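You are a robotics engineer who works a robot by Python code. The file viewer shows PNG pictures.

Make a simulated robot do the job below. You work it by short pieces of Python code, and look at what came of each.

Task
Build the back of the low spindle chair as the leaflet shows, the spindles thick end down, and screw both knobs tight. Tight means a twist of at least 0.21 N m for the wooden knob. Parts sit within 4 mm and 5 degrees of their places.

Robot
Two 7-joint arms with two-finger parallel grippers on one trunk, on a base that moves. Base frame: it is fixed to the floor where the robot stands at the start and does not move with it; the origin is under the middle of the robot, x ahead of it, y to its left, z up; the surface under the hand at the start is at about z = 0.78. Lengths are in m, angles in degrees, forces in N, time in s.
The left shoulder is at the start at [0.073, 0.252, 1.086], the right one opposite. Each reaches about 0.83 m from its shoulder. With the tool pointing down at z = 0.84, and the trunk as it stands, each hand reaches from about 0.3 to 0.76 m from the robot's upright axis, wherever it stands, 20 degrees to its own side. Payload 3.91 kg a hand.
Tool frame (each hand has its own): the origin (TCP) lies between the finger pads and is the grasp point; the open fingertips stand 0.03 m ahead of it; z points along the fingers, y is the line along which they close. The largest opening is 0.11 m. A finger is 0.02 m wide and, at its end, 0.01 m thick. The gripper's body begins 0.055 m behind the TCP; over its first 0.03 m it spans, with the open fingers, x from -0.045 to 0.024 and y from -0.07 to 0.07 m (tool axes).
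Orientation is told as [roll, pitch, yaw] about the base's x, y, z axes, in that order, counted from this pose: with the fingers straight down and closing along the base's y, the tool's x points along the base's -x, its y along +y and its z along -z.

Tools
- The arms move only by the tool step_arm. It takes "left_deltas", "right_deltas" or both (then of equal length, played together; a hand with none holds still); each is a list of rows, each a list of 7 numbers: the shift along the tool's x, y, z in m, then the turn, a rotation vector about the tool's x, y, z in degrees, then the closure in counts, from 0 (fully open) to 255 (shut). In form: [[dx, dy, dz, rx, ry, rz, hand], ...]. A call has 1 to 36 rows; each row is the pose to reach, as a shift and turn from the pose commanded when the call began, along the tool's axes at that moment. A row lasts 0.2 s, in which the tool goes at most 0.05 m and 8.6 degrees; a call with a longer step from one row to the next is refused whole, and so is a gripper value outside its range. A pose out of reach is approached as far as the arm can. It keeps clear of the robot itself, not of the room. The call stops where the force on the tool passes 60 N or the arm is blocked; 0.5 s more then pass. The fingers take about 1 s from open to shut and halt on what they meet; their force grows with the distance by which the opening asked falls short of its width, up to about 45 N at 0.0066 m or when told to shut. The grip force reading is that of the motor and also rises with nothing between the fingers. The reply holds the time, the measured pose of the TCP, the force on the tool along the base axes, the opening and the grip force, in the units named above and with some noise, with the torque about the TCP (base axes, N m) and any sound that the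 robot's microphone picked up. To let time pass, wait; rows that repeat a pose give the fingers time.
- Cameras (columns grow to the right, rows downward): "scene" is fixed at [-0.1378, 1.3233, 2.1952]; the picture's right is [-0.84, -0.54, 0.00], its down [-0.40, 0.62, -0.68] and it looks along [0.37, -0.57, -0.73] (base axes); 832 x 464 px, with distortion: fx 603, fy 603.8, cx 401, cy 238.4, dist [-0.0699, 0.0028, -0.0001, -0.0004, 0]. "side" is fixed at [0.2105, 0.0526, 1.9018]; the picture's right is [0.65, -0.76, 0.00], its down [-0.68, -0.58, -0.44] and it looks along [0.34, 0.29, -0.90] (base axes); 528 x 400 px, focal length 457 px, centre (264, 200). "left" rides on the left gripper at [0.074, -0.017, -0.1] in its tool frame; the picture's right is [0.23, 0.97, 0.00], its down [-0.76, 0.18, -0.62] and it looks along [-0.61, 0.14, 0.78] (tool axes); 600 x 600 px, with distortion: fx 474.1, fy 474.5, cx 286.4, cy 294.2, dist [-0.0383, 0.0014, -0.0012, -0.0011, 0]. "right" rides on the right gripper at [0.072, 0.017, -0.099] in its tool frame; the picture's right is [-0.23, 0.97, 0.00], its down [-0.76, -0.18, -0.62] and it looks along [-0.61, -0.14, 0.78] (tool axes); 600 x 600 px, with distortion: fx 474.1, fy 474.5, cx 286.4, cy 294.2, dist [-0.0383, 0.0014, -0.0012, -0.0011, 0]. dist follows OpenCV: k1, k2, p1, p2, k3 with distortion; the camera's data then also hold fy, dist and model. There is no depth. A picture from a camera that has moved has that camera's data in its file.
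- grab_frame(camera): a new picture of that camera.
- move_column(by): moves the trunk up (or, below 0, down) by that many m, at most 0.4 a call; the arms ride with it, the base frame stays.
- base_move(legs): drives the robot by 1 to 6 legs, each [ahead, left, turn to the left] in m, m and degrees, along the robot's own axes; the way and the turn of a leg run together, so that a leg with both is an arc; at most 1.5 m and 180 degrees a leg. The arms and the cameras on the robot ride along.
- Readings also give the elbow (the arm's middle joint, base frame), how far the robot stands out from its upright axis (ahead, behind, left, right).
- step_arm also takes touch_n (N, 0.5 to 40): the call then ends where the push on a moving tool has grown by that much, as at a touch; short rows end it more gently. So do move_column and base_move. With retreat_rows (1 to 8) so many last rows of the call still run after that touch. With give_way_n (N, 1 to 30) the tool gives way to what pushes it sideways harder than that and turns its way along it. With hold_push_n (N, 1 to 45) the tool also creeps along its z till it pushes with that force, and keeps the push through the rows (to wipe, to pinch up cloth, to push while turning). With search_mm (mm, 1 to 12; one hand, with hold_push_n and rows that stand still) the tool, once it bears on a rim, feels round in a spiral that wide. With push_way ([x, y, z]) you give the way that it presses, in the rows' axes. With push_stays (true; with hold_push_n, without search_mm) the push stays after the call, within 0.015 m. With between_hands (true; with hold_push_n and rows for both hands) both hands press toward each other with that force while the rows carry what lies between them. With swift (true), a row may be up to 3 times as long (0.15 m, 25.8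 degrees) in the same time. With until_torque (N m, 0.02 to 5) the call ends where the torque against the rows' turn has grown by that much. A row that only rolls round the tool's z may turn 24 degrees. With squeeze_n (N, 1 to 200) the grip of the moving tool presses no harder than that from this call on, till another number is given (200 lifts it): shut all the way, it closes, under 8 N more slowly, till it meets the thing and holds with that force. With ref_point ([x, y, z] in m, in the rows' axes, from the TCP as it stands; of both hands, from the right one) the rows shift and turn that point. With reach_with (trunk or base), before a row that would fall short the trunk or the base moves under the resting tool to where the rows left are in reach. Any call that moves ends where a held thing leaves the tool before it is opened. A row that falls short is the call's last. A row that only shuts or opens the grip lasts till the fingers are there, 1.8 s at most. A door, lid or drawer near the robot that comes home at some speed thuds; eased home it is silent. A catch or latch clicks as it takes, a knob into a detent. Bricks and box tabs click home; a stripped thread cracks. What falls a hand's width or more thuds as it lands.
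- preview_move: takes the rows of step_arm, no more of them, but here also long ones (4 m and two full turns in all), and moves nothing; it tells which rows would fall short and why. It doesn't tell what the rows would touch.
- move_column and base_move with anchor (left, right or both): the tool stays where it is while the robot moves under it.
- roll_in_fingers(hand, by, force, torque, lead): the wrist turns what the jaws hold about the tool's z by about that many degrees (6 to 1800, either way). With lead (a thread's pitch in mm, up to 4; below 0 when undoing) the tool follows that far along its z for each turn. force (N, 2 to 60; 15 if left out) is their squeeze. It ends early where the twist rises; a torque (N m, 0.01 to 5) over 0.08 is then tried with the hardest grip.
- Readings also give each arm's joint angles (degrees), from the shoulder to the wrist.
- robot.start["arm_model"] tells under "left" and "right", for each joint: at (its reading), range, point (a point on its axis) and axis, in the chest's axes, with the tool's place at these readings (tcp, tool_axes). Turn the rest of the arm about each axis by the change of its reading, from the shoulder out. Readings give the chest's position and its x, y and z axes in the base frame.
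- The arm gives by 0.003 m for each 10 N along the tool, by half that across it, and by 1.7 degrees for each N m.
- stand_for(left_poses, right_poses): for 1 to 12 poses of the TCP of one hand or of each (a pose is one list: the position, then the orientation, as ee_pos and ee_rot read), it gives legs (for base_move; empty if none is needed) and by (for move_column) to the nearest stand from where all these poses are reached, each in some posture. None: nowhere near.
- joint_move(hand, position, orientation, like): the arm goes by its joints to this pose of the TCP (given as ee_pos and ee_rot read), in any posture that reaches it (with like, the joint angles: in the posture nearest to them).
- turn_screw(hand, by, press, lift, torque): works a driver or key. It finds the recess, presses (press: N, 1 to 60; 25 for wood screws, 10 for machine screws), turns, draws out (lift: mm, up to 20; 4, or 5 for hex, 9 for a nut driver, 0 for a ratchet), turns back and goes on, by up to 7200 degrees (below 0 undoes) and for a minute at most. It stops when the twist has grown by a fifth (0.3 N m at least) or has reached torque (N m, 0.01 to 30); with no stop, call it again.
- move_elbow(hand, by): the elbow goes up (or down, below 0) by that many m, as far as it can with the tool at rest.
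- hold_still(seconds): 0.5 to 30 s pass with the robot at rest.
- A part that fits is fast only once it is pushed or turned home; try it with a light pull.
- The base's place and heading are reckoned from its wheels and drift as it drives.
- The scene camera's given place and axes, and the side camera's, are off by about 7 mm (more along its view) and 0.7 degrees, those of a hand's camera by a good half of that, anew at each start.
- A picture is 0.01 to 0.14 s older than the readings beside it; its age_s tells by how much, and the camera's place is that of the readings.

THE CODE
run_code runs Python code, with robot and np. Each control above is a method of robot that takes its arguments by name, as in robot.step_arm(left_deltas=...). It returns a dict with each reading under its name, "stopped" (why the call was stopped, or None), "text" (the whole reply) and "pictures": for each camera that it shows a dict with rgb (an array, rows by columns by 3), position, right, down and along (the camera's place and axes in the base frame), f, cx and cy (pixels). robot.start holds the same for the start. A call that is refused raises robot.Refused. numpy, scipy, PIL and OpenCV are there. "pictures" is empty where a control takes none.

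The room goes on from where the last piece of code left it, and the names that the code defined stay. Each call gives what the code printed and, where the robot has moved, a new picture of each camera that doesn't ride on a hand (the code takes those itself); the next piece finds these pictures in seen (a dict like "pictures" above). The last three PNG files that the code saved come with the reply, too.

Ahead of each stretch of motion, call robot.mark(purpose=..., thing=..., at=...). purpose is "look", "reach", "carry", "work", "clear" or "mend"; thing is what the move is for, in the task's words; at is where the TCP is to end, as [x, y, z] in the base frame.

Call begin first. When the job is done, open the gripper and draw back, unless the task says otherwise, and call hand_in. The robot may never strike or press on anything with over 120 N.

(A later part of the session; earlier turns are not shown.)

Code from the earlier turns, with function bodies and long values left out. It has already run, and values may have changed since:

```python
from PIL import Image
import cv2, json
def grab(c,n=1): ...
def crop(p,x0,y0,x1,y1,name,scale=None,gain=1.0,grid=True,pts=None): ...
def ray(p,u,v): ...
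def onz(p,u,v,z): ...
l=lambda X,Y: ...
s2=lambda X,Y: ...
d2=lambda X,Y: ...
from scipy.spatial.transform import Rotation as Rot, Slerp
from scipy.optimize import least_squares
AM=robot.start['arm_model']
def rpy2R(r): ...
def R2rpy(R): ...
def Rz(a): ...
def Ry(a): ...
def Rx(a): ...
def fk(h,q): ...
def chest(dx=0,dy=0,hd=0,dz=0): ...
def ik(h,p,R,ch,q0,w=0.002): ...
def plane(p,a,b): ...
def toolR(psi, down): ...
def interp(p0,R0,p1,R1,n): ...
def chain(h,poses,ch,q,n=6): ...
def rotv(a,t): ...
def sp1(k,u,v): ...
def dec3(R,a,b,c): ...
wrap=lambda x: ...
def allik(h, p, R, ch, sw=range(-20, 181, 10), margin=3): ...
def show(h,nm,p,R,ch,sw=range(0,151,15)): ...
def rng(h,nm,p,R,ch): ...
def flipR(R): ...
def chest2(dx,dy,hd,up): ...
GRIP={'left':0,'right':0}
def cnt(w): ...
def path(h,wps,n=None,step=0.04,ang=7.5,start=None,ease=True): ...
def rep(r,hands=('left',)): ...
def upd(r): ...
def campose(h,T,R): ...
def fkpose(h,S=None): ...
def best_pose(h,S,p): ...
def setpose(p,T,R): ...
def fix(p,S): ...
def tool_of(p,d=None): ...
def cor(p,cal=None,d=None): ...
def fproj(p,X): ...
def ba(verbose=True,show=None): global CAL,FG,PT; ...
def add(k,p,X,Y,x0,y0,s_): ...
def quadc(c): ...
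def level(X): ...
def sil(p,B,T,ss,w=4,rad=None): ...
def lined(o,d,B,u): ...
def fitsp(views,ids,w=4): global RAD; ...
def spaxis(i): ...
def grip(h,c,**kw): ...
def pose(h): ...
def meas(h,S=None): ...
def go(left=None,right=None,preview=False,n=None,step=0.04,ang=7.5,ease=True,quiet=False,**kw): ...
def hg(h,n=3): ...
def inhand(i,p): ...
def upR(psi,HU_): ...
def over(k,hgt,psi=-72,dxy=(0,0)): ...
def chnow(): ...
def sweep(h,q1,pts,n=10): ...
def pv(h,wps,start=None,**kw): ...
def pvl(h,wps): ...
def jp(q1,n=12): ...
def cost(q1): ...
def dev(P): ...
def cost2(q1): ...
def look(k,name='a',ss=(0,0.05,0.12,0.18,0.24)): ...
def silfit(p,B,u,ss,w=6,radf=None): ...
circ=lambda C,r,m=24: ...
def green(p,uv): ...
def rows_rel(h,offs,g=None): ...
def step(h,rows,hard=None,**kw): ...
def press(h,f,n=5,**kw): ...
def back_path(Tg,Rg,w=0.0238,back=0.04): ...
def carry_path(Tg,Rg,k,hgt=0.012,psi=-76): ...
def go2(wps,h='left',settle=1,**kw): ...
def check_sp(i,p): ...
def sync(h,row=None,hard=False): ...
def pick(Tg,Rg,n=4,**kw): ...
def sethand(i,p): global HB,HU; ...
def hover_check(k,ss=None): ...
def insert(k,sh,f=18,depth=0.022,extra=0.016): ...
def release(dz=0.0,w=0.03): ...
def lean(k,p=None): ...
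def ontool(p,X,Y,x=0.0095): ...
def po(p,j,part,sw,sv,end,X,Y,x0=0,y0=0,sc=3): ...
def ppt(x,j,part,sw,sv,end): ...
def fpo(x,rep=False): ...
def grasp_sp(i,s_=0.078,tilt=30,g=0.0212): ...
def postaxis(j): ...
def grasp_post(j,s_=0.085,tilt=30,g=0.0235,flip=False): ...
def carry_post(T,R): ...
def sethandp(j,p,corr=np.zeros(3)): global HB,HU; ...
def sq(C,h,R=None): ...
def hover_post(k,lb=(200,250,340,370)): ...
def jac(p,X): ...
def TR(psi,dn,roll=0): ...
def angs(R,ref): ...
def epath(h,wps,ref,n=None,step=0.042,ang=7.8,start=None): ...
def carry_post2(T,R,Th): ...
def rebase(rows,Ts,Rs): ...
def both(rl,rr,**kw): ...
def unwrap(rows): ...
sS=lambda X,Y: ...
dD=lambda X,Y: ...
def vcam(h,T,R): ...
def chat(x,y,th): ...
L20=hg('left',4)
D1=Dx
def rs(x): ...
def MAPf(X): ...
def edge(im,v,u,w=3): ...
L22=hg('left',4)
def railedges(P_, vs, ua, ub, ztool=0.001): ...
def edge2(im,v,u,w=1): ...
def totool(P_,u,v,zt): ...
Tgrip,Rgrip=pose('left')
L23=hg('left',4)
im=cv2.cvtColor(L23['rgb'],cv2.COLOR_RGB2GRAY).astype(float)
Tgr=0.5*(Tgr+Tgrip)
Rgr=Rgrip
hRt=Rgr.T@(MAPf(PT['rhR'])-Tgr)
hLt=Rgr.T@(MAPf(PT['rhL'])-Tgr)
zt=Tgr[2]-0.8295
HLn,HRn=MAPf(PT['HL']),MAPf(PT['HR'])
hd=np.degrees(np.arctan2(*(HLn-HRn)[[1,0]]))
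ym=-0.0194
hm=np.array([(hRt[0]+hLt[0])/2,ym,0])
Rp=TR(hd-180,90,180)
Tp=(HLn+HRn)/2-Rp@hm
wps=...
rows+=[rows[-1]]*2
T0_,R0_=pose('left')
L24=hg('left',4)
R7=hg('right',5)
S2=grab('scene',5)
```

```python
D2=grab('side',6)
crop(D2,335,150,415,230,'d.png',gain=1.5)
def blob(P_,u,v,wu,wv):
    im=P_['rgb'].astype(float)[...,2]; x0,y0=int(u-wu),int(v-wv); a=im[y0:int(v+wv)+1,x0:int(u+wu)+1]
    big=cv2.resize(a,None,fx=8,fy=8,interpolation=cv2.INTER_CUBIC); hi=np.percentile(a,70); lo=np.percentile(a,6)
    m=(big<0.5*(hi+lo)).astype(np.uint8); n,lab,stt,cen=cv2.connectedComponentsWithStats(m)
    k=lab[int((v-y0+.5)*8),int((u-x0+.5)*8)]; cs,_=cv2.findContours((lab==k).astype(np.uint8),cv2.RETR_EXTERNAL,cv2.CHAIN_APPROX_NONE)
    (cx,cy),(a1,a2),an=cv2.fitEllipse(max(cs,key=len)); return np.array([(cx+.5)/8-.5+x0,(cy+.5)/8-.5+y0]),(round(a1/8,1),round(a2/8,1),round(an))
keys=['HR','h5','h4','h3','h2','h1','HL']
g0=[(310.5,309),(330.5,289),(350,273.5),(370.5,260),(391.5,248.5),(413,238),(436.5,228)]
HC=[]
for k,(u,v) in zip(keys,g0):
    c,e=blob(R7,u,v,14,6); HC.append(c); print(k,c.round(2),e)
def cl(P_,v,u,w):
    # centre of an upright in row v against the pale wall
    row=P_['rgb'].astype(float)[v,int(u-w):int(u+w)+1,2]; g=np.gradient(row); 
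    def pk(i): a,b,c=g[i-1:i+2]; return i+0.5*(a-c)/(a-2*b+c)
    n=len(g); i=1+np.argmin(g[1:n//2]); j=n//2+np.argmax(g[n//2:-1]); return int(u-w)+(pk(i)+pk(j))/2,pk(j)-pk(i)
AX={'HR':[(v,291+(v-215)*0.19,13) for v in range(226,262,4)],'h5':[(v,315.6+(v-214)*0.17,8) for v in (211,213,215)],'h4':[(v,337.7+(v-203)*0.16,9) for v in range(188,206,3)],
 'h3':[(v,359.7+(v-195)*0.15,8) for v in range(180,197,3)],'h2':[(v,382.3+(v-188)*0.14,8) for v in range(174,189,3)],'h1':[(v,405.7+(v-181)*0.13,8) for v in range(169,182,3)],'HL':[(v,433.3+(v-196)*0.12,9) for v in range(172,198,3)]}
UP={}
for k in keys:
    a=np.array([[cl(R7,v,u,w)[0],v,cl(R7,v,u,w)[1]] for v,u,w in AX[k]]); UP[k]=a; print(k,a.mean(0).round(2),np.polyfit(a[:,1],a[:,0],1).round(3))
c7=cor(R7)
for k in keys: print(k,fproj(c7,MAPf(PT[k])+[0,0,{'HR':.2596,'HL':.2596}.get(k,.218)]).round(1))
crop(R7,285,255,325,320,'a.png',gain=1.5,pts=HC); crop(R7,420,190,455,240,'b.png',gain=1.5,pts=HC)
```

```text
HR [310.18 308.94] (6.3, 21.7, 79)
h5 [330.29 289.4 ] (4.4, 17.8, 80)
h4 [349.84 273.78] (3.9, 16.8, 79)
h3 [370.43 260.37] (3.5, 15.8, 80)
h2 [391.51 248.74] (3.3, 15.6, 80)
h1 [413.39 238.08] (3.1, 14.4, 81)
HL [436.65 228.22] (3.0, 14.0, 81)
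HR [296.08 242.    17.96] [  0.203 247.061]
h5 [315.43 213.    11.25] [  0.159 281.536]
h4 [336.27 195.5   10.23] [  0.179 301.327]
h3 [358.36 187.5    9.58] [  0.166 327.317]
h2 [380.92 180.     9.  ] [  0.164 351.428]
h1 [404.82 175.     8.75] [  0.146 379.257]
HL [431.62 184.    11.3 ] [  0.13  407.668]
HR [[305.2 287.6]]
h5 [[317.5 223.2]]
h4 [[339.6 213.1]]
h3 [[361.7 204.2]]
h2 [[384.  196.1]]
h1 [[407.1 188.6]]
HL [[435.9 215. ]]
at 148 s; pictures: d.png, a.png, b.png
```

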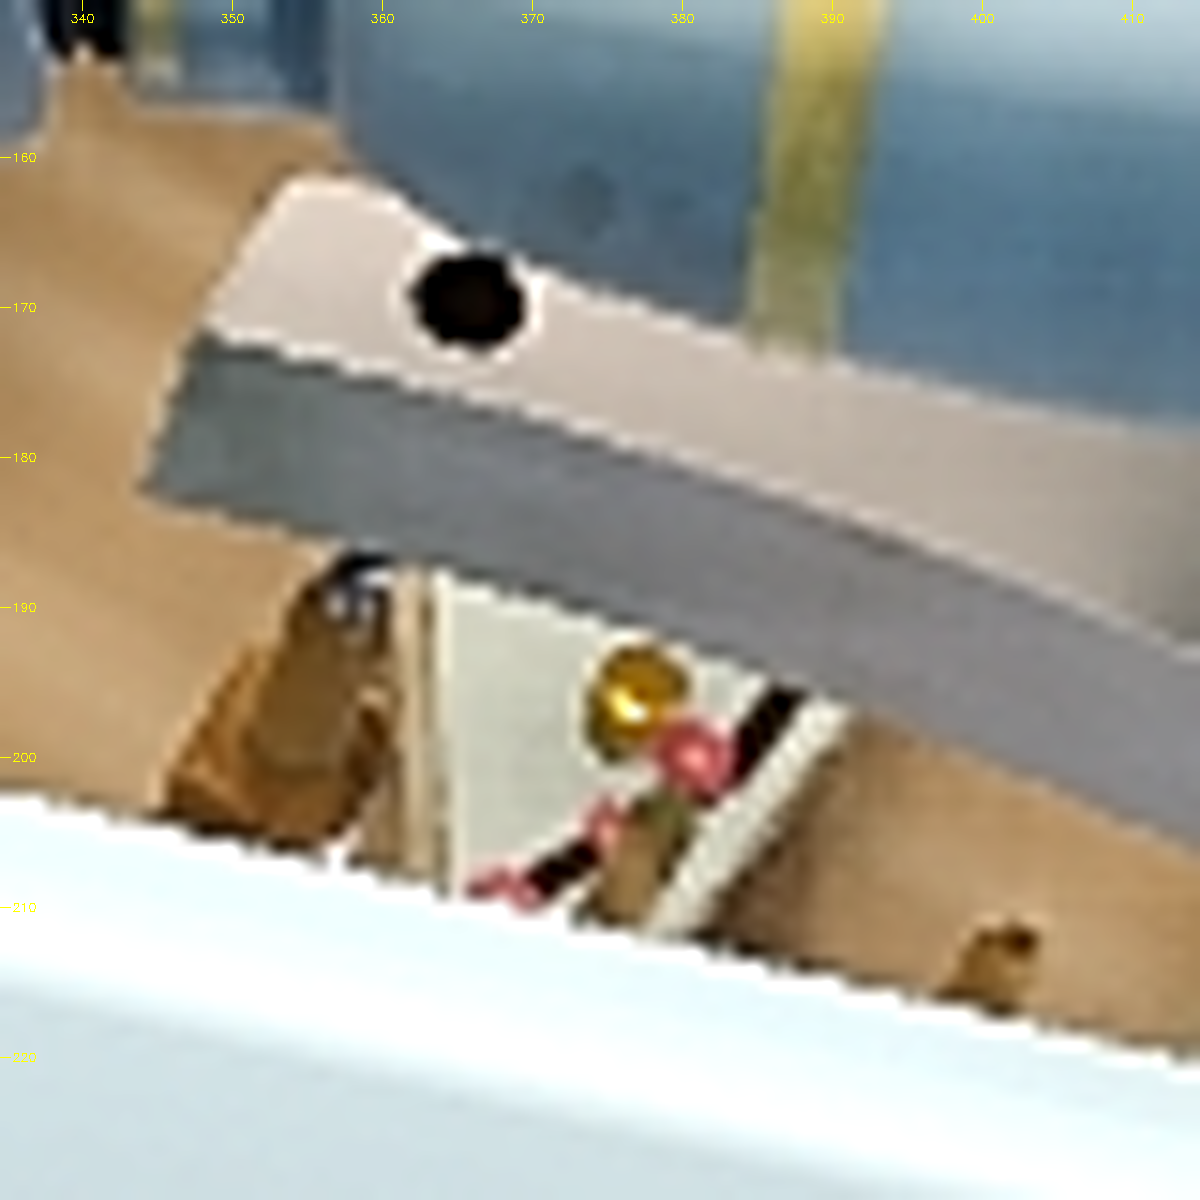

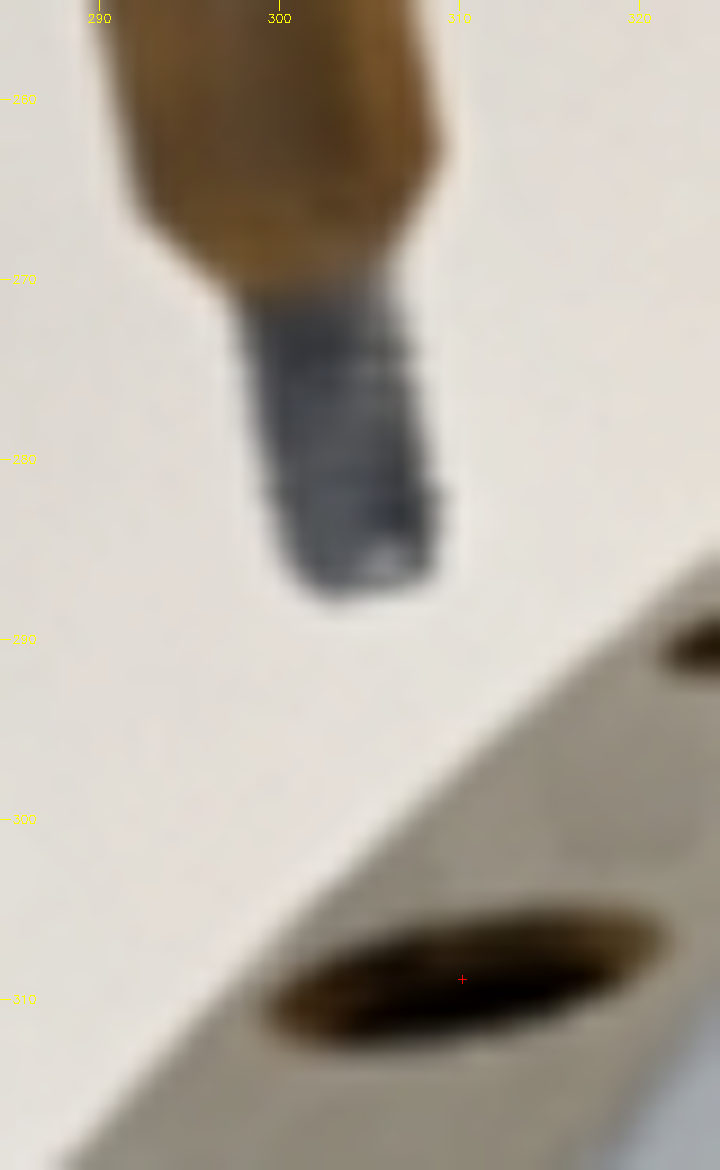

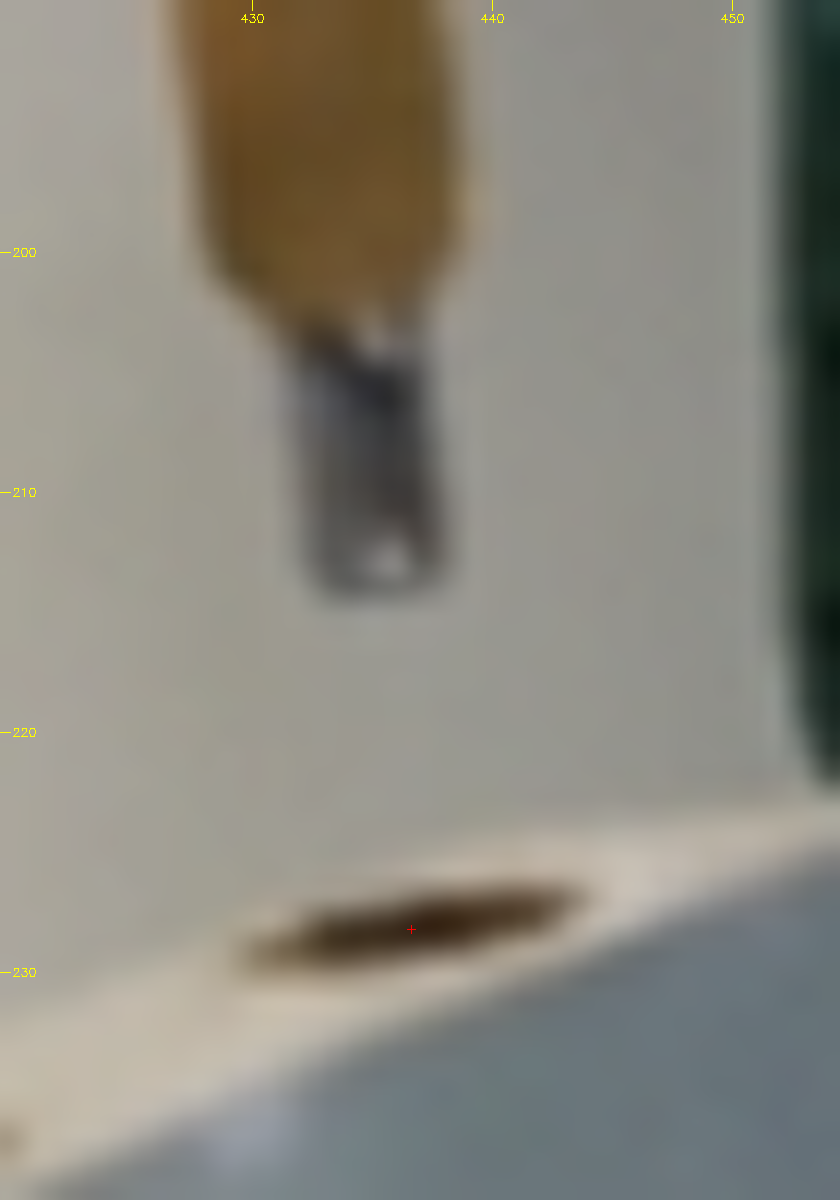

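```python
Tc,Rc_=pose('left'); print(Tc,angs(Rc_,(-82,90,180)))
zb=Tc[2]-0.0475
A=[];b=[]
for k,c in zip(keys,HC):
    a=UP[k].mean(0); o,d=ray(c7,a[0],a[1]); n=np.cross(d,[0,0,1.]); n/=np.linalg.norm(n)   # to the right of the ray
    P0=MAPf(PT[k]); o2,d2=ray(c7,*c); s_=np.linalg.norm((P0-o)[:2])/np.linalg.norm(d2[:2]); Xh=o2+d2*s_
    off=(Xh-o)@n; print(k,'n',n[:2].round(2),'off mm',round(off*1000,2),'z',Xh[2].round(4),'upright off',round((P0-o)@n*1000,1))
    rr=P0-MAPf(PT['h3']); A.append([n[0]/0.3,n[1]/0.3,(n[1]*rr[0]-n[0]*rr[1])/0.3]); b.append(off*1000/0.3)
cD=cor(D2); im=D2['rgb'].astype(float).mean(2)
hc,e=blob(D2,365.8,169.5,6,5); print(hc,e)
for z in (1.158,1.160,1.162): print('side: HL hole top',z,(onz(cD,*hc,z)-PT['HL']).round(4))
print('stud tip / pin base pred',fproj(cD,PT['HL']+[0,0,.2596]),fproj(cD,PT['HL']+[0,0,.2003]))
cS=cor(S2); hc2,e=blob(S2,428,74.5,4,2); print(hc2,e,'scene HR hole',(onz(cS,*hc2,1.160)-PT['HR']).round(4),fproj(cS,PT['HR']+[0,0,.2596]))
crop(D2,340,160,380,215,'d.png',gain=1.5,pts=np.r_[fproj(cD,np.array([PT['HL']+[0,0,z] for z in (.2003,.2455,.2596,.3213)])),[hc]])
crop(S2,412,62,445,112,'s.png',gain=1.3,pts=np.r_[fproj(cS,np.array([PT['HR']+[0,0,z] for z in (.2003,.2455,.2596,.3213)])),[hc2]])
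```

```text
[0.6923 0.0316 1.1617] [-81.7607  89.9636 180.7297]
HR n [ 0.87 -0.5 ] off mm -0.49 z 1.1161 upright off 0.0
h5 n [ 0.89 -0.45] off mm -0.41 z 1.116 upright off -0.1
h4 n [ 0.91 -0.41] off mm 0.2 z 1.1158 upright off -0.2
h3 n [ 0.93 -0.36] off mm -0.11 z 1.1156 upright off -0.5
h2 n [ 0.95 -0.32] off mm -0.13 z 1.1155 upright off -0.7
h1 n [ 0.96 -0.28] off mm 0.3 z 1.1151 upright off -0.4
HL n [ 0.97 -0.23] off mm 0.7 z 1.1149 upright off -0.4
[365.8154 169.5607] (6.4, 7.3, 96)
side: HL hole top 1.158 [0.0031 0.0012 0.3192]
side: HL hole top 1.16 [0.0019 0.0009 0.3212]
side: HL hole top 1.162 [0.0007 0.0005 0.3232]
stud tip / pin base pred [[359.2343 185.978 ]] [[353.7926 199.1613]]
[427.8678  74.4661] (2.3, 4.3, 89) scene HR hole [-0.001   0.0007  0.3213] [[427.1279  90.9876]]
at 148 s; pictures: d.png, s.png
```

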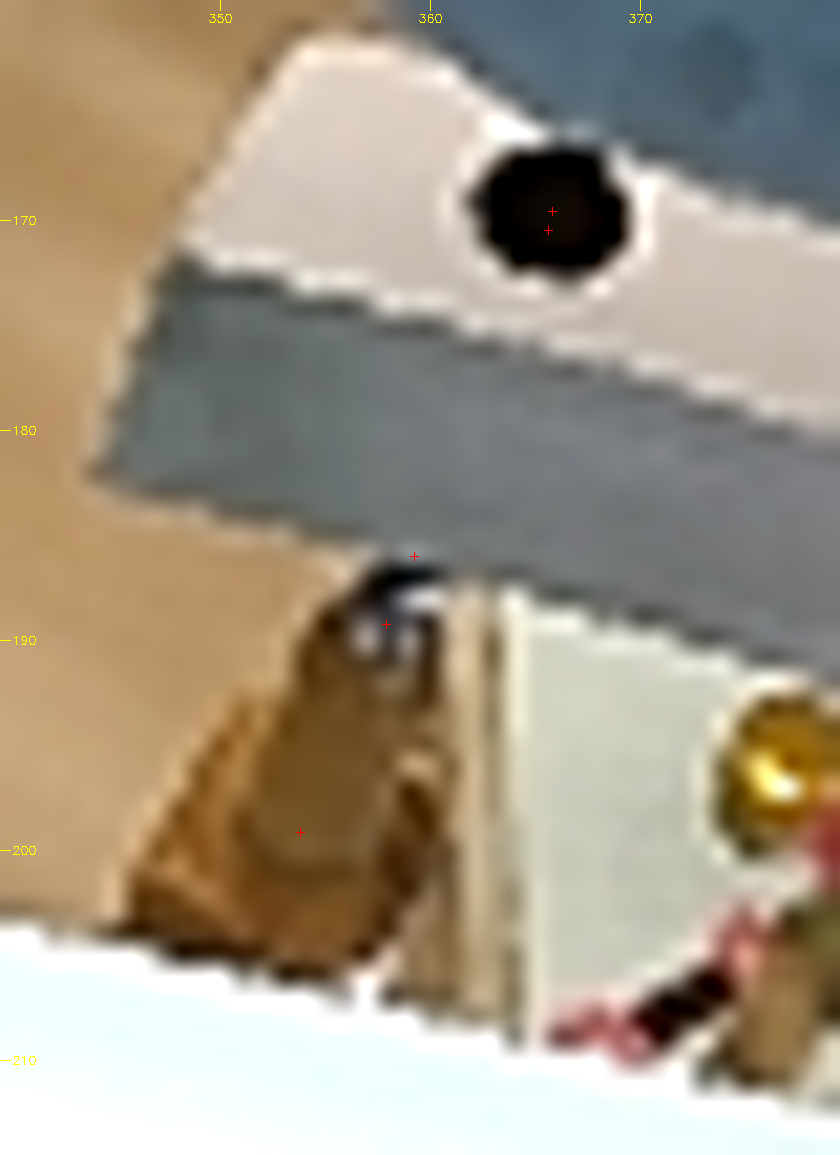

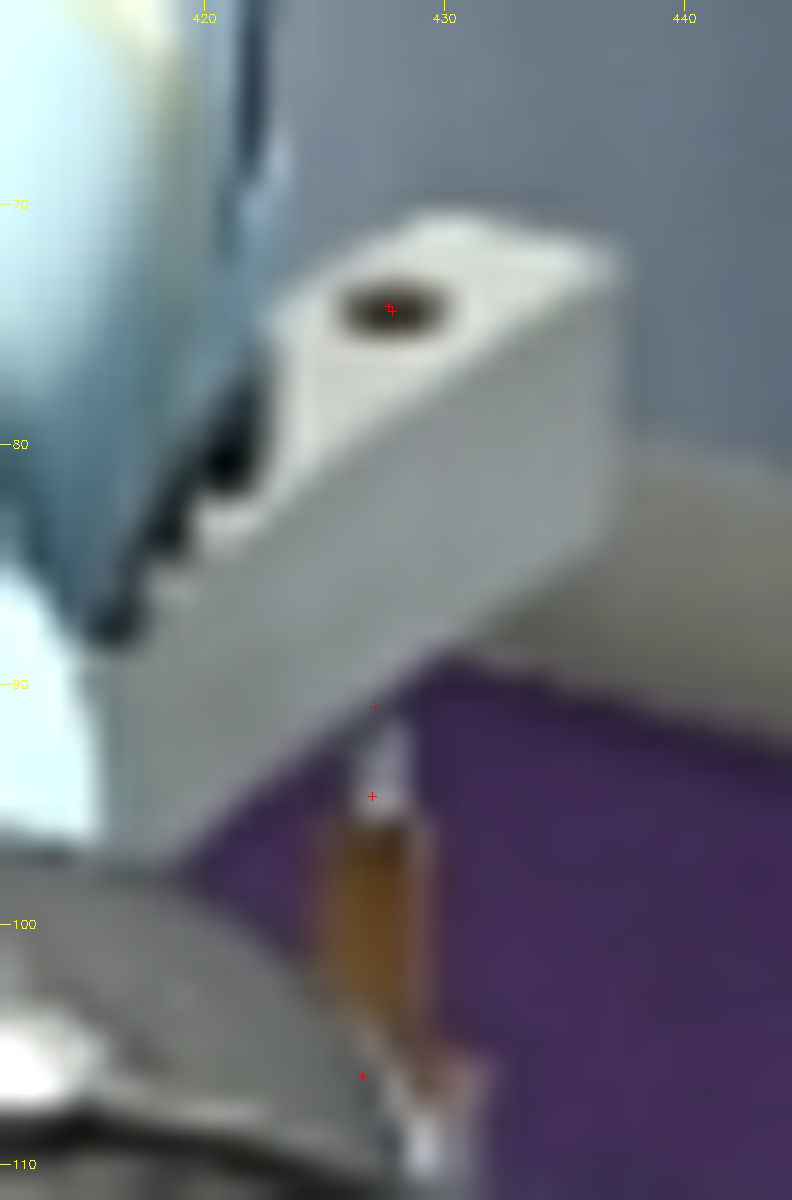

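```python
Tc,Rc_=pose('left'); Rn=Rz(0.2)@Rc_; dxy=np.array([-0.0004,-0.0008,0])
rv=list(np.degrees(Rot.from_matrix(Rc_.T@Rn).as_rotvec()))
zs_=[-0.005*i for i in range(1,16)]+[-0.078,-0.080,-0.082]
rows=[list(Rc_.T@(dxy*min(1,(i+1)/2)+[0,0,z]))+[x*min(1,(i+1)/2) for x in rv]+[255] for i,z in enumerate(zs_)]
r=step('left',rows,touch_n=8)
R8=hg('right',4); crop(R8,240,140,480,380,'r.png',gain=1.5)
```

```text
t 152.1 stopped stopped in row 18 (left hand): the force on the tool changed by as much as was asked; the commanded pose now lies on the row's line, as far along as the tool got
left [0.6918, 0.0311, 1.0872] [0.2, 0.0, -82.3] F [-0.2, 0.3, -2.0] T [0.0, 0.0, -0.02] w 0.0278 45.1 q [115.4, 21.6, -90.0, 88.0, 97.0, -93.1, -19.5] el [0.5214, 0.287, 1.2586]
["left joints allow a turn about the tool's z of: [150.0, -190.0]", "stopped in row 18 (left hand): the force on the tool changed by as much as was asked; the commanded pose now lies on the row's line, as far along as the tool got"]
  resync; turn off by [ 0.07 -0.14  0.02]
at 152 s; pictures: scene, side, r.png
```

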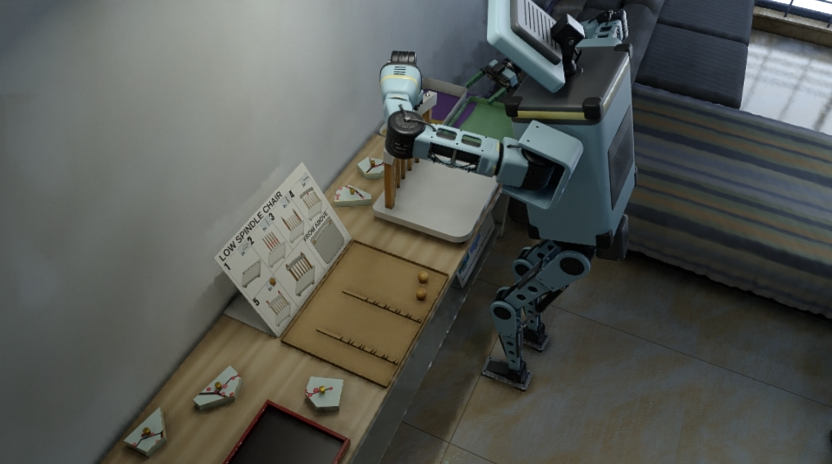

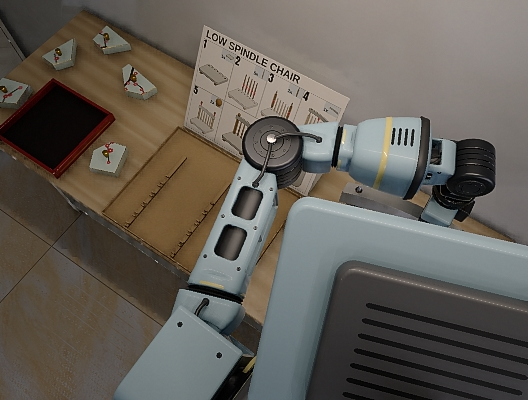

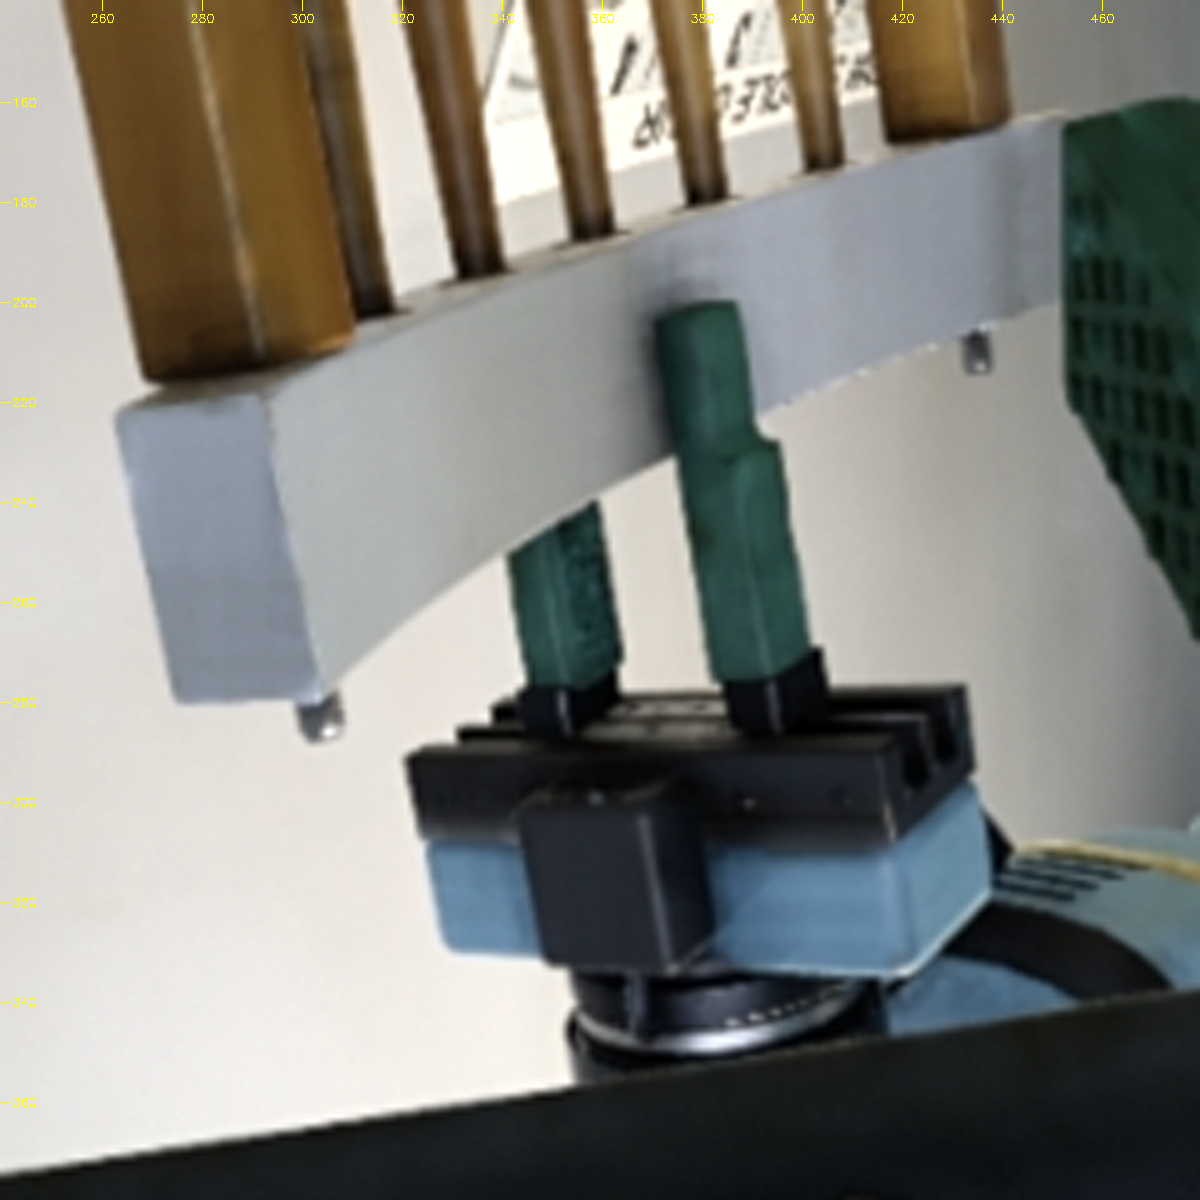

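```python
robot.mark(purpose='work',thing='top rail',at=[0.692,0.031,1.085])
rows=rows_rel('left',[[0,0,-0.003],[0,0,-0.006],[0,0,-0.009],[0,0,-0.011],[0,0,-0.011],[0,0,-0.011]])
r=step('left',rows); print(r.get('left_mean force'))
R9=hg('right',5)
a=crop(R8,255,195,325,235,'a.png',gain=1.5,scale=12); b=crop(R9,255,195,325,235,'a.png',gain=1.5,scale=12)
c=crop(R8,395,150,465,190,'a.png',gain=1.5,scale=12); d=crop(R9,395,150,465,190,'a.png',gain=1.5,scale=12)
Image.fromarray(np.hstack([np.vstack([a,b]),np.vstack([c,d])])).save('a.png')
```

```text
t 153.3 stopped None
left [0.6918, 0.0313, 1.087] [0.1, 0.0, -82.4] F [0.8, 2.5, 21.0] T [0.17, 0.28, -0.06] w 0.0278 44.8 q [115.1, 21.5, -89.8, 87.6, 96.9, -93.3, -19.9] el [0.5232, 0.2896, 1.2551]
["left joints allow a turn about the tool's z of: [150.0, -190.0]"]
  loaded, off by [-0.4 -0.  10.6]
[1.09, 2.94, 21.07]
at 153 s; pictures: scene, side, a.png
```

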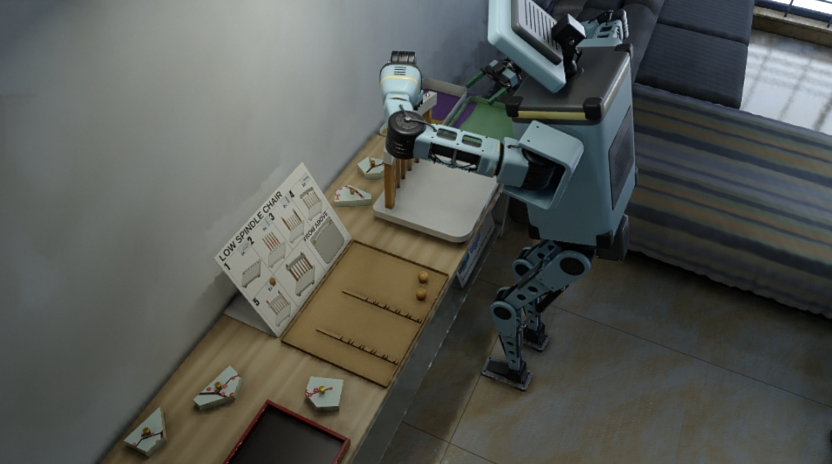

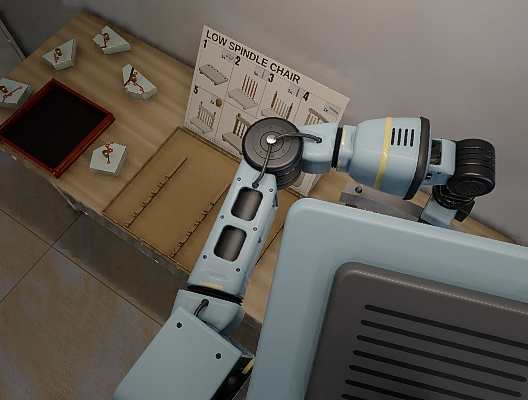

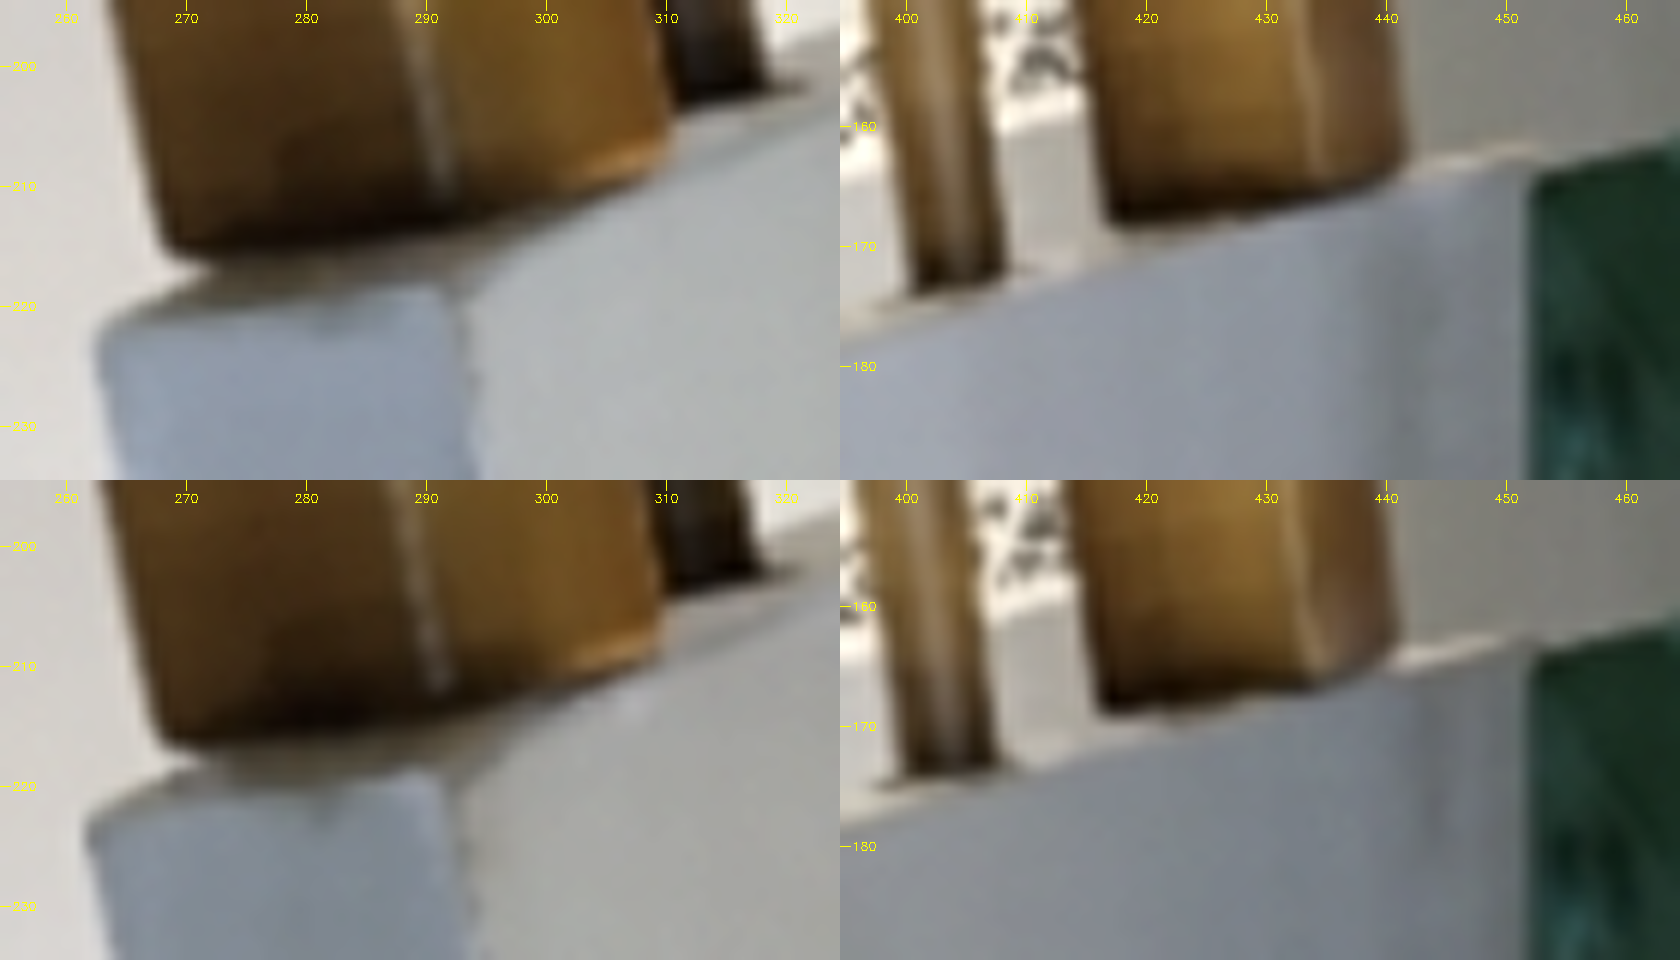

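```python
print(AM['left']['range'])
ch=chnow(); kAn,kBn=MAPf(PT['kA']),MAPf(PT['kB']); print(kAn,kBn)
for nm,P_ in [('kB',[kBn[0],kBn[1],0.822]),('kA',[kAn[0],kAn[1],0.822]),('kB up',[kBn[0],kBn[1],0.92]),('mid',[0.52,0.28,1.08]),('HL',[HLn[0],HLn[1],1.125]),('HR',[HRn[0],HRn[1],1.125])]:
    print(nm)
    for s_,q,el in allik('left',P_,TR(-82,90,180),ch,sw=range(10,121,15)):
        if q[5]<0: print('  ',s_,q.round(0),el.round(2))
```

```text
[[-66.0, 170.0], [-23.0, 147.0], [-147.0, 147.0], [2.0, 144.0], [-164.0, 164.0], [-115.0, 115.0], [-172.0, 172.0]]
[0.3992 0.3962 0.8037] [0.4274 0.3384 0.8037]
kB
   40 [  -2.   28.   16.  128.   33. -110.  -80.] [0.13 0.33 0.93]
   55 [  -6.   41.   11.  128.   42. -102.  -69.] [0.13 0.39 0.97]
   70 [ -8.  53.   5. 128.  49. -92. -59.] [0.14 0.44 1.02]
   85 [ -9.  66.  -2. 128.  54. -81. -51.] [0.16 0.47 1.08]
   100 [ -2.  79. -17. 128.  58. -69. -43.] [0.19 0.5  1.14]
   115 [ 105.   85. -130.  128.   60.  -57.  -35.] [0.24 0.51 1.19]
kA
   40 [  -5.   25.   29.  124.   34. -110.  -93.] [0.11 0.32 0.93]
   55 [ -12.   36.   24.  124.   44. -101.  -82.] [0.09 0.37 0.97]
   70 [-19.  48.  21. 124.  51. -91. -73.] [0.09 0.42 1.02]
   85 [-26.  60.  19. 124.  56. -80. -65.] [0.1  0.46 1.08]
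   100 [-37.  72.  22. 124.  61. -69. -58.] [0.13 0.49 1.14]
   115 [ 108.   97. -132.  124.   63.  -57.  -50.] [0.17 0.5  1.19]
kB up
   70 [  -9.   60.   18.  137.   64. -102.  -53.] [0.15 0.46 1.06]
   85 [-20.  73.  22. 137.  69. -89. -47.] [0.16 0.49 1.13]
   100 [ 113.   96. -118.  137.   72.  -75.  -42.] [0.18 0.51 1.2 ]
   115 [ 17. 102. -29. 137.  75. -61. -38.] [0.22 0.5  1.26]
mid
   85 [110.  75. -81. 129.  98. -98. -32.] [0.3  0.49 1.22]
   100 [ 155.   71. -132.  129.  103.  -85.  -34.] [0.29 0.49 1.29]
   100 [-25. 109.  48. 129. 103. -85. -34.] [0.29 0.49 1.29]
   115 [ -6. 119.  23. 129. 109. -71. -38.] [0.29 0.46 1.36]
HL
   85 [ 115.   44.  -82.  101.   98. -102.  -28.] [0.46 0.4  1.25]
   100 [ 130.   43. -103.  101.  106.  -90.  -30.] [0.44 0.4  1.31]
   100 [-50. 137.  77. 101. 106. -90. -30.] [0.44 0.4  1.31]
   115 [ 144.   39. -122.  101.  116.  -79.  -34.] [0.43 0.38 1.36]
   115 [-36. 141.  58. 101. 116. -79. -34.] [0.43 0.38 1.36]
HR
   70 [ 106.   -5.  -68.   66.   79. -110.  -17.] [0.54 0.14 1.22]
   85 [ 114.   -3.  -80.   66.   92. -101.  -16.] [0.54 0.15 1.25]
   100 [122.  -3. -92.  66. 104. -93. -17.] [0.54 0.15 1.29]
   115 [ 129.   -4. -105.   66.  117.  -85.  -20.] [0.52 0.14 1.33]
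at 153 s; pictures: none, as the robot has not moved
```

```python
Tc,Rc_=pose('left'); Trel=Tc+[0,0,0.0105]; W1=cnt(0.046)
yk=-82.
hov=np.array([kBn[0],kBn[1],0.885])
g_=GRIP['left']; GRIP['left']=W1
wps=[(Trel+[-0.002,0.002,0.05],(-82,90,180)),(np.array([0.64,0.11,1.16]),(-82,90,180)),(np.array([0.54,0.26,1.10]),(yk,90,180)),(np.array([0.46,0.325,0.98]),(yk,90,180)),(hov,(yk,90,180))]
rr=epath('left',wps,(-82,90,180),start=(Trel,Rc_)); GRIP['left']=g_
d0=Rc_.T@(Trel-Tc)
rowsA=[list(np.array(x[:3])+d0)+x[3:] for x in rr]
for x in rowsA: print((Tc+Rc_@np.array(x[:3])).round(3),x[6])
print(robot.preview_move(left_deltas=rowsA)['text'])
R_=lambda y:TR(y,90,180)
chain=[(w[0],TR(*w[1])) for w in wps]+[(hov-[0,0,0.063],R_(yk)),(hov,R_(yk)),(np.array([0.47,0.32,0.99]),R_(yk+20)),(np.array([0.54,0.22,1.12]),R_(yk+60)),(np.array([0.63,0.02,1.18]),R_(yk+110)),(np.array([HRn[0],HRn[1],1.15]),R_(yk+145)),(np.array([HRn[0],HRn[1],1.12]),R_(yk+145))]
print(pvl('left',chain))
```

```text
[0.692 0.031 1.111] 148
[0.685 0.04  1.145] 148
[0.664 0.073 1.156] 148
[0.642 0.107 1.16 ] 148
[0.621 0.141 1.157] 148
[0.6   0.174 1.147] 148
[0.58  0.206 1.134] 148
[0.56  0.236 1.117] 148
[0.538 0.262 1.098] 148
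[0.515 0.284 1.073] 148
[0.495 0.301 1.044] 148
[0.476 0.316 1.011] 148
[0.458 0.326 0.977] 148
[0.444 0.333 0.94 ] 148
[0.432 0.338 0.902] 148
[0.427 0.338 0.885] 148
every row is in reach
every row is in reach
at 153 s; pictures: scene, side
```

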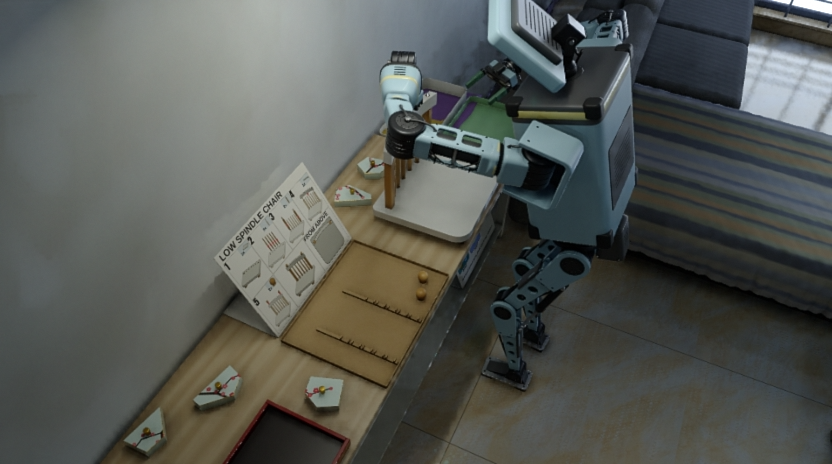

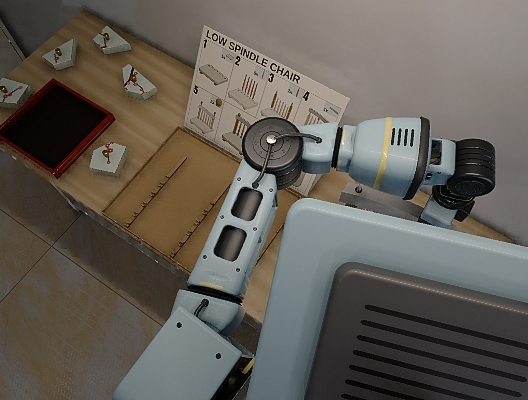

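```python
robot.mark(purpose='clear',thing='top rail',at=[0.69,0.035,1.14])
r=step('left',rows_rel('left',[[0,0,0.0105]])+rows_rel('left',[[0,0,0.0105]],W1))
robot.mark(purpose='reach',thing='knob',at=[float(kBn[0]),float(kBn[1]),0.822])
rows=epath('left',wps,(-82,90,180)); rows+=[rows[-1]]
t=robot.preview_move(left_deltas=rows)['text']; print(t)
if 'every row' in t:
    r=step('left',rows)
    L25=hg('left',5); R10=hg('right',4)
    Image.fromarray(L25['rgb']).save('l.png'); crop(R10,240,120,480,360,'r.png',gain=1.5)
    print(fproj(cor(L25),np.array([kBn,kAn])))
```

```text
t 154.1 stopped None
left [0.6916, 0.031, 1.0872] [0.1, 0.0, -82.4] F [0.6, -0.2, -0.3] T [0.0, -0.01, 0.03] w 0.0457 0.1 q [115.2, 21.6, -89.6, 87.9, 96.9, -93.4, -19.6] el [0.5247, 0.2878, 1.256]
["left joints allow a turn about the tool's z of: [150.0, -190.0]"]
  read-aim [-0.4 -0.1  0.8] [ 0.03 -0.05 -0.06]
every row is in reach
t 157.8 stopped None
left [0.4242, 0.3396, 0.8844] [0.1, 0.0, -82.4] F [1.1, 0.1, 0.8] T [0.05, 0.0, -0.02] w 0.0457 0.1 q [87.5, 93.1, -101.5, 135.0, 67.2, -67.4, -39.7] el [0.1982, 0.5072, 1.2025]
["left joints allow a turn about the tool's z of: [130.0, -210.0]"]
  read-aim [-3.   1.  -0.4] [ 0.01 -0.08 -0.35]
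[[297.7551 155.0085]
 [284.3922 -35.3803]]
at 158 s; pictures: scene, side, l.png, r.png
```

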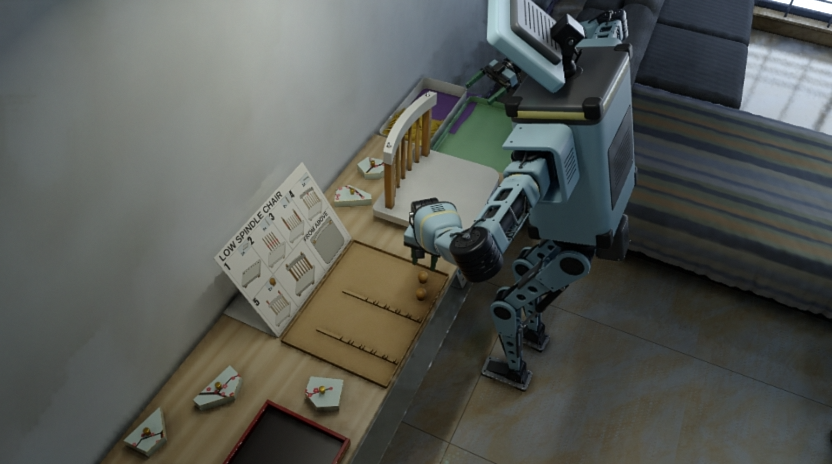

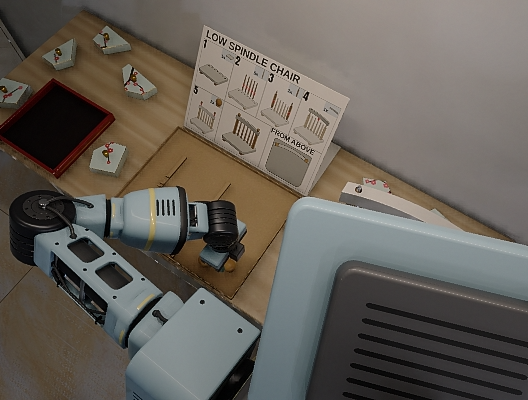

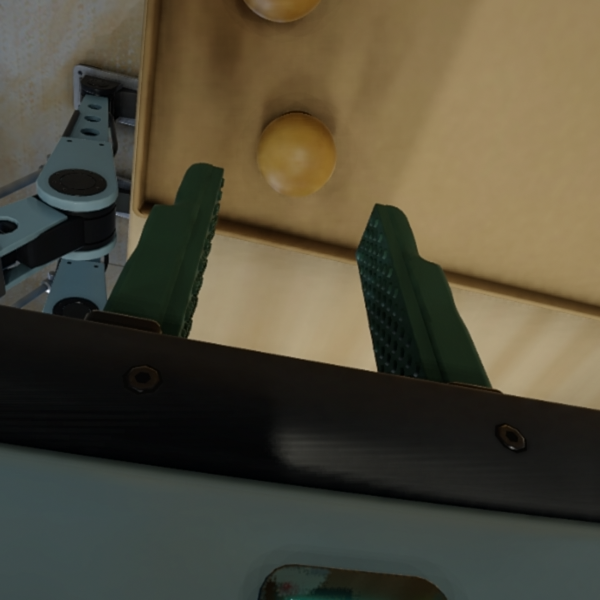

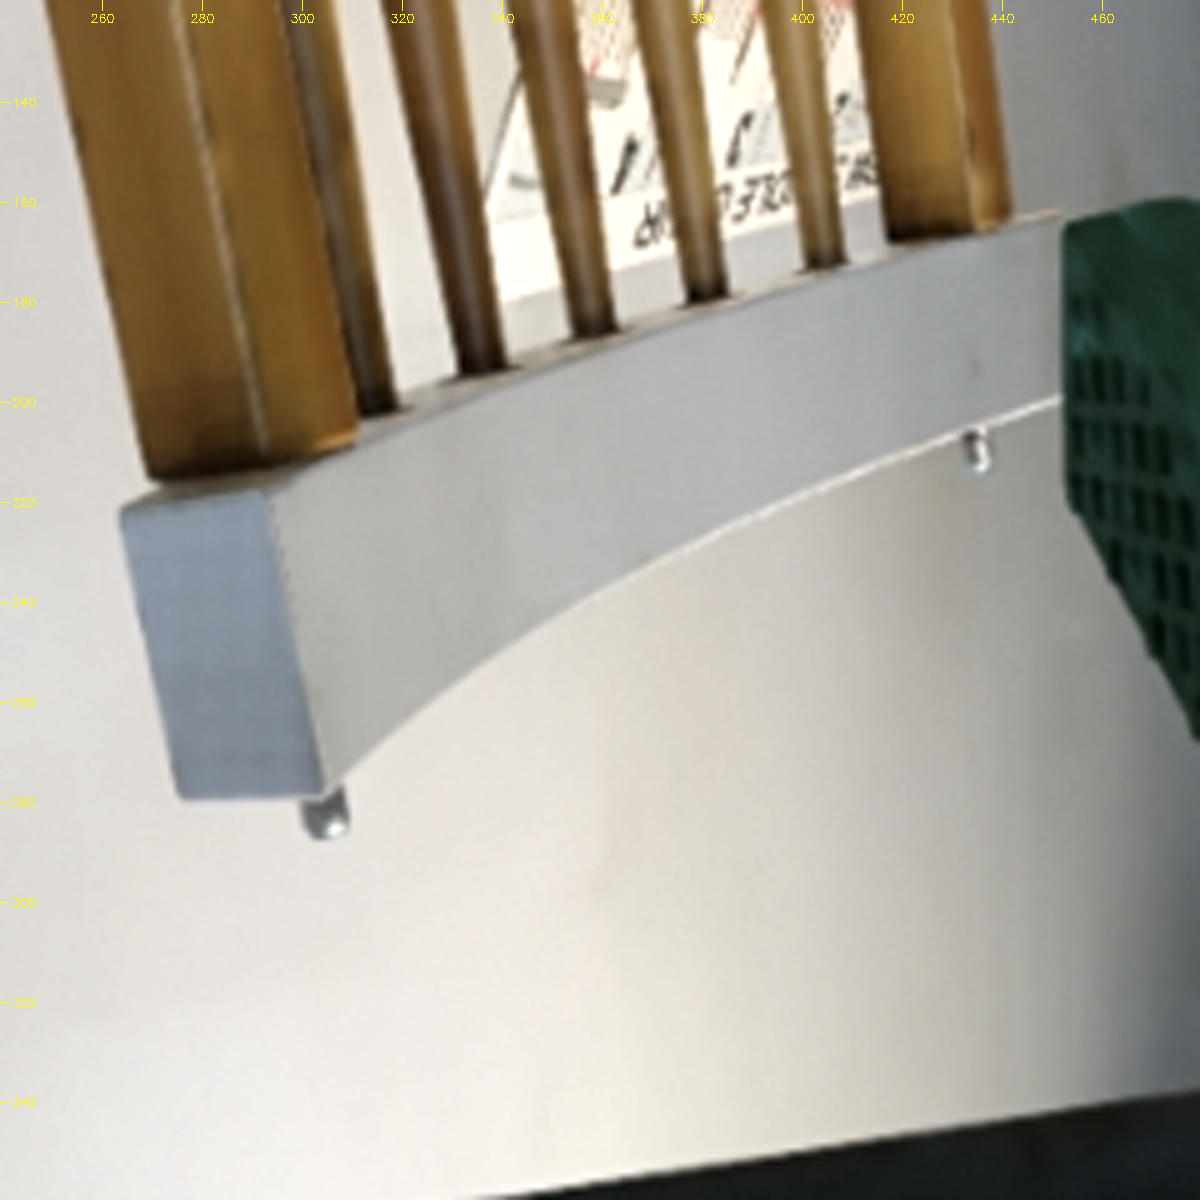

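```python
from scipy.ndimage import map_coordinates, gaussian_filter
def ballfit(P_,u,v,r,angs_=range(0,360,6),w=5,chan=None):
    im=P_['rgb'].astype(float); c=cor(P_); pts=[]
    im=np.stack([gaussian_filter(im[...,i],0.6) for i in range(3)],-1)
    for a in angs_:
        rs_=np.arange(r-w,r+w,0.1); x=u+rs_*np.cos(np.radians(a)); y=v+rs_*np.sin(np.radians(a))
        if x.min()<1 or y.min()<1 or x.max()>im.shape[1]-2 or y.max()>im.shape[0]-2: continue
        pr=np.stack([map_coordinates(im[...,i],[y,x],order=3) for i in range(3)],-1)
        g=np.linalg.norm(np.gradient(pr,axis=0),axis=1) if chan is None else np.abs(np.gradient(pr@np.array(chan)))
        i=np.argmax(g); pts.append((x[i],y[i]))
    D=np.array([ray(c,*q)[1] for q in pts]); d0=ray(c,u,v)[1]; e1=np.cross(d0,[0,0.3,1]); e1/=np.linalg.norm(e1); e2=np.cross(d0,e1)
    def f(x):
        d=d0+x[0]*e1+x[1]*e2; d/=np.linalg.norm(d); return (np.arccos(D@d)-x[2])*c['f']
    s=least_squares(f,[0,0,r/c['f']],loss='cauchy',f_scale=0.4); d=d0+s.x[0]*e1+s.x[1]*e2; d/=np.linalg.norm(d)
    return np.array(c['position']),d,s.x[2],np.array(pts),f(s.x)
o,d,al_,pts,res=ballfit(L25,297,154,40.5); print(o,d,al_,res.round(1))
for z in (0.799,0.801,0.8035,0.806): s_=(z-o[2])/d[2]; print((o+d*s_).round(4),'diam',round(2*s_*np.sin(al_),4))
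crop(L25,240,95,355,210,'a.png',gain=1.8,pts=pts)
crop(D1,190,245,245,285,'b.png',gain=1.8)
crop(L20,95,245,155,310,'c.png',gain=1.6)
```

```text
[0.3973 0.4064 0.9877] [ 0.1485 -0.3441 -0.9271] 0.08145959545215867 [-0.7 -1.1 -1.3  0.4  0.3  0.3  0.3  0.2 -0.1 -0.   0.2  0.3 -0.   0.6  0.2 -0.2 -0.1 -3.9 -3.9  0.6  0.2 -0.3 -0.7 -1.1 -2.  -2.2 -2.8  0.  -0.1 -0.4 -5.2
 -5.2 -5.3 -5.3  2.9  1.8  0.1  0.2  0.1  0.1  0.2 -0.2 -0.2  1.7  0.1  2.   0.2 -0.   1.3  0.1  0.3 -1.2 -1.1 -1.2 -1.1 -1.1 -0.9 -1.  -1.  -0.8]
[0.4275 0.3364 0.799 ] diam 0.0331
[0.4272 0.3371 0.801 ] diam 0.0328
[0.4268 0.338  0.8035] diam 0.0323
[0.4264 0.339  0.806 ] diam 0.0319
at 158 s; pictures: a.png, b.png, c.png
```

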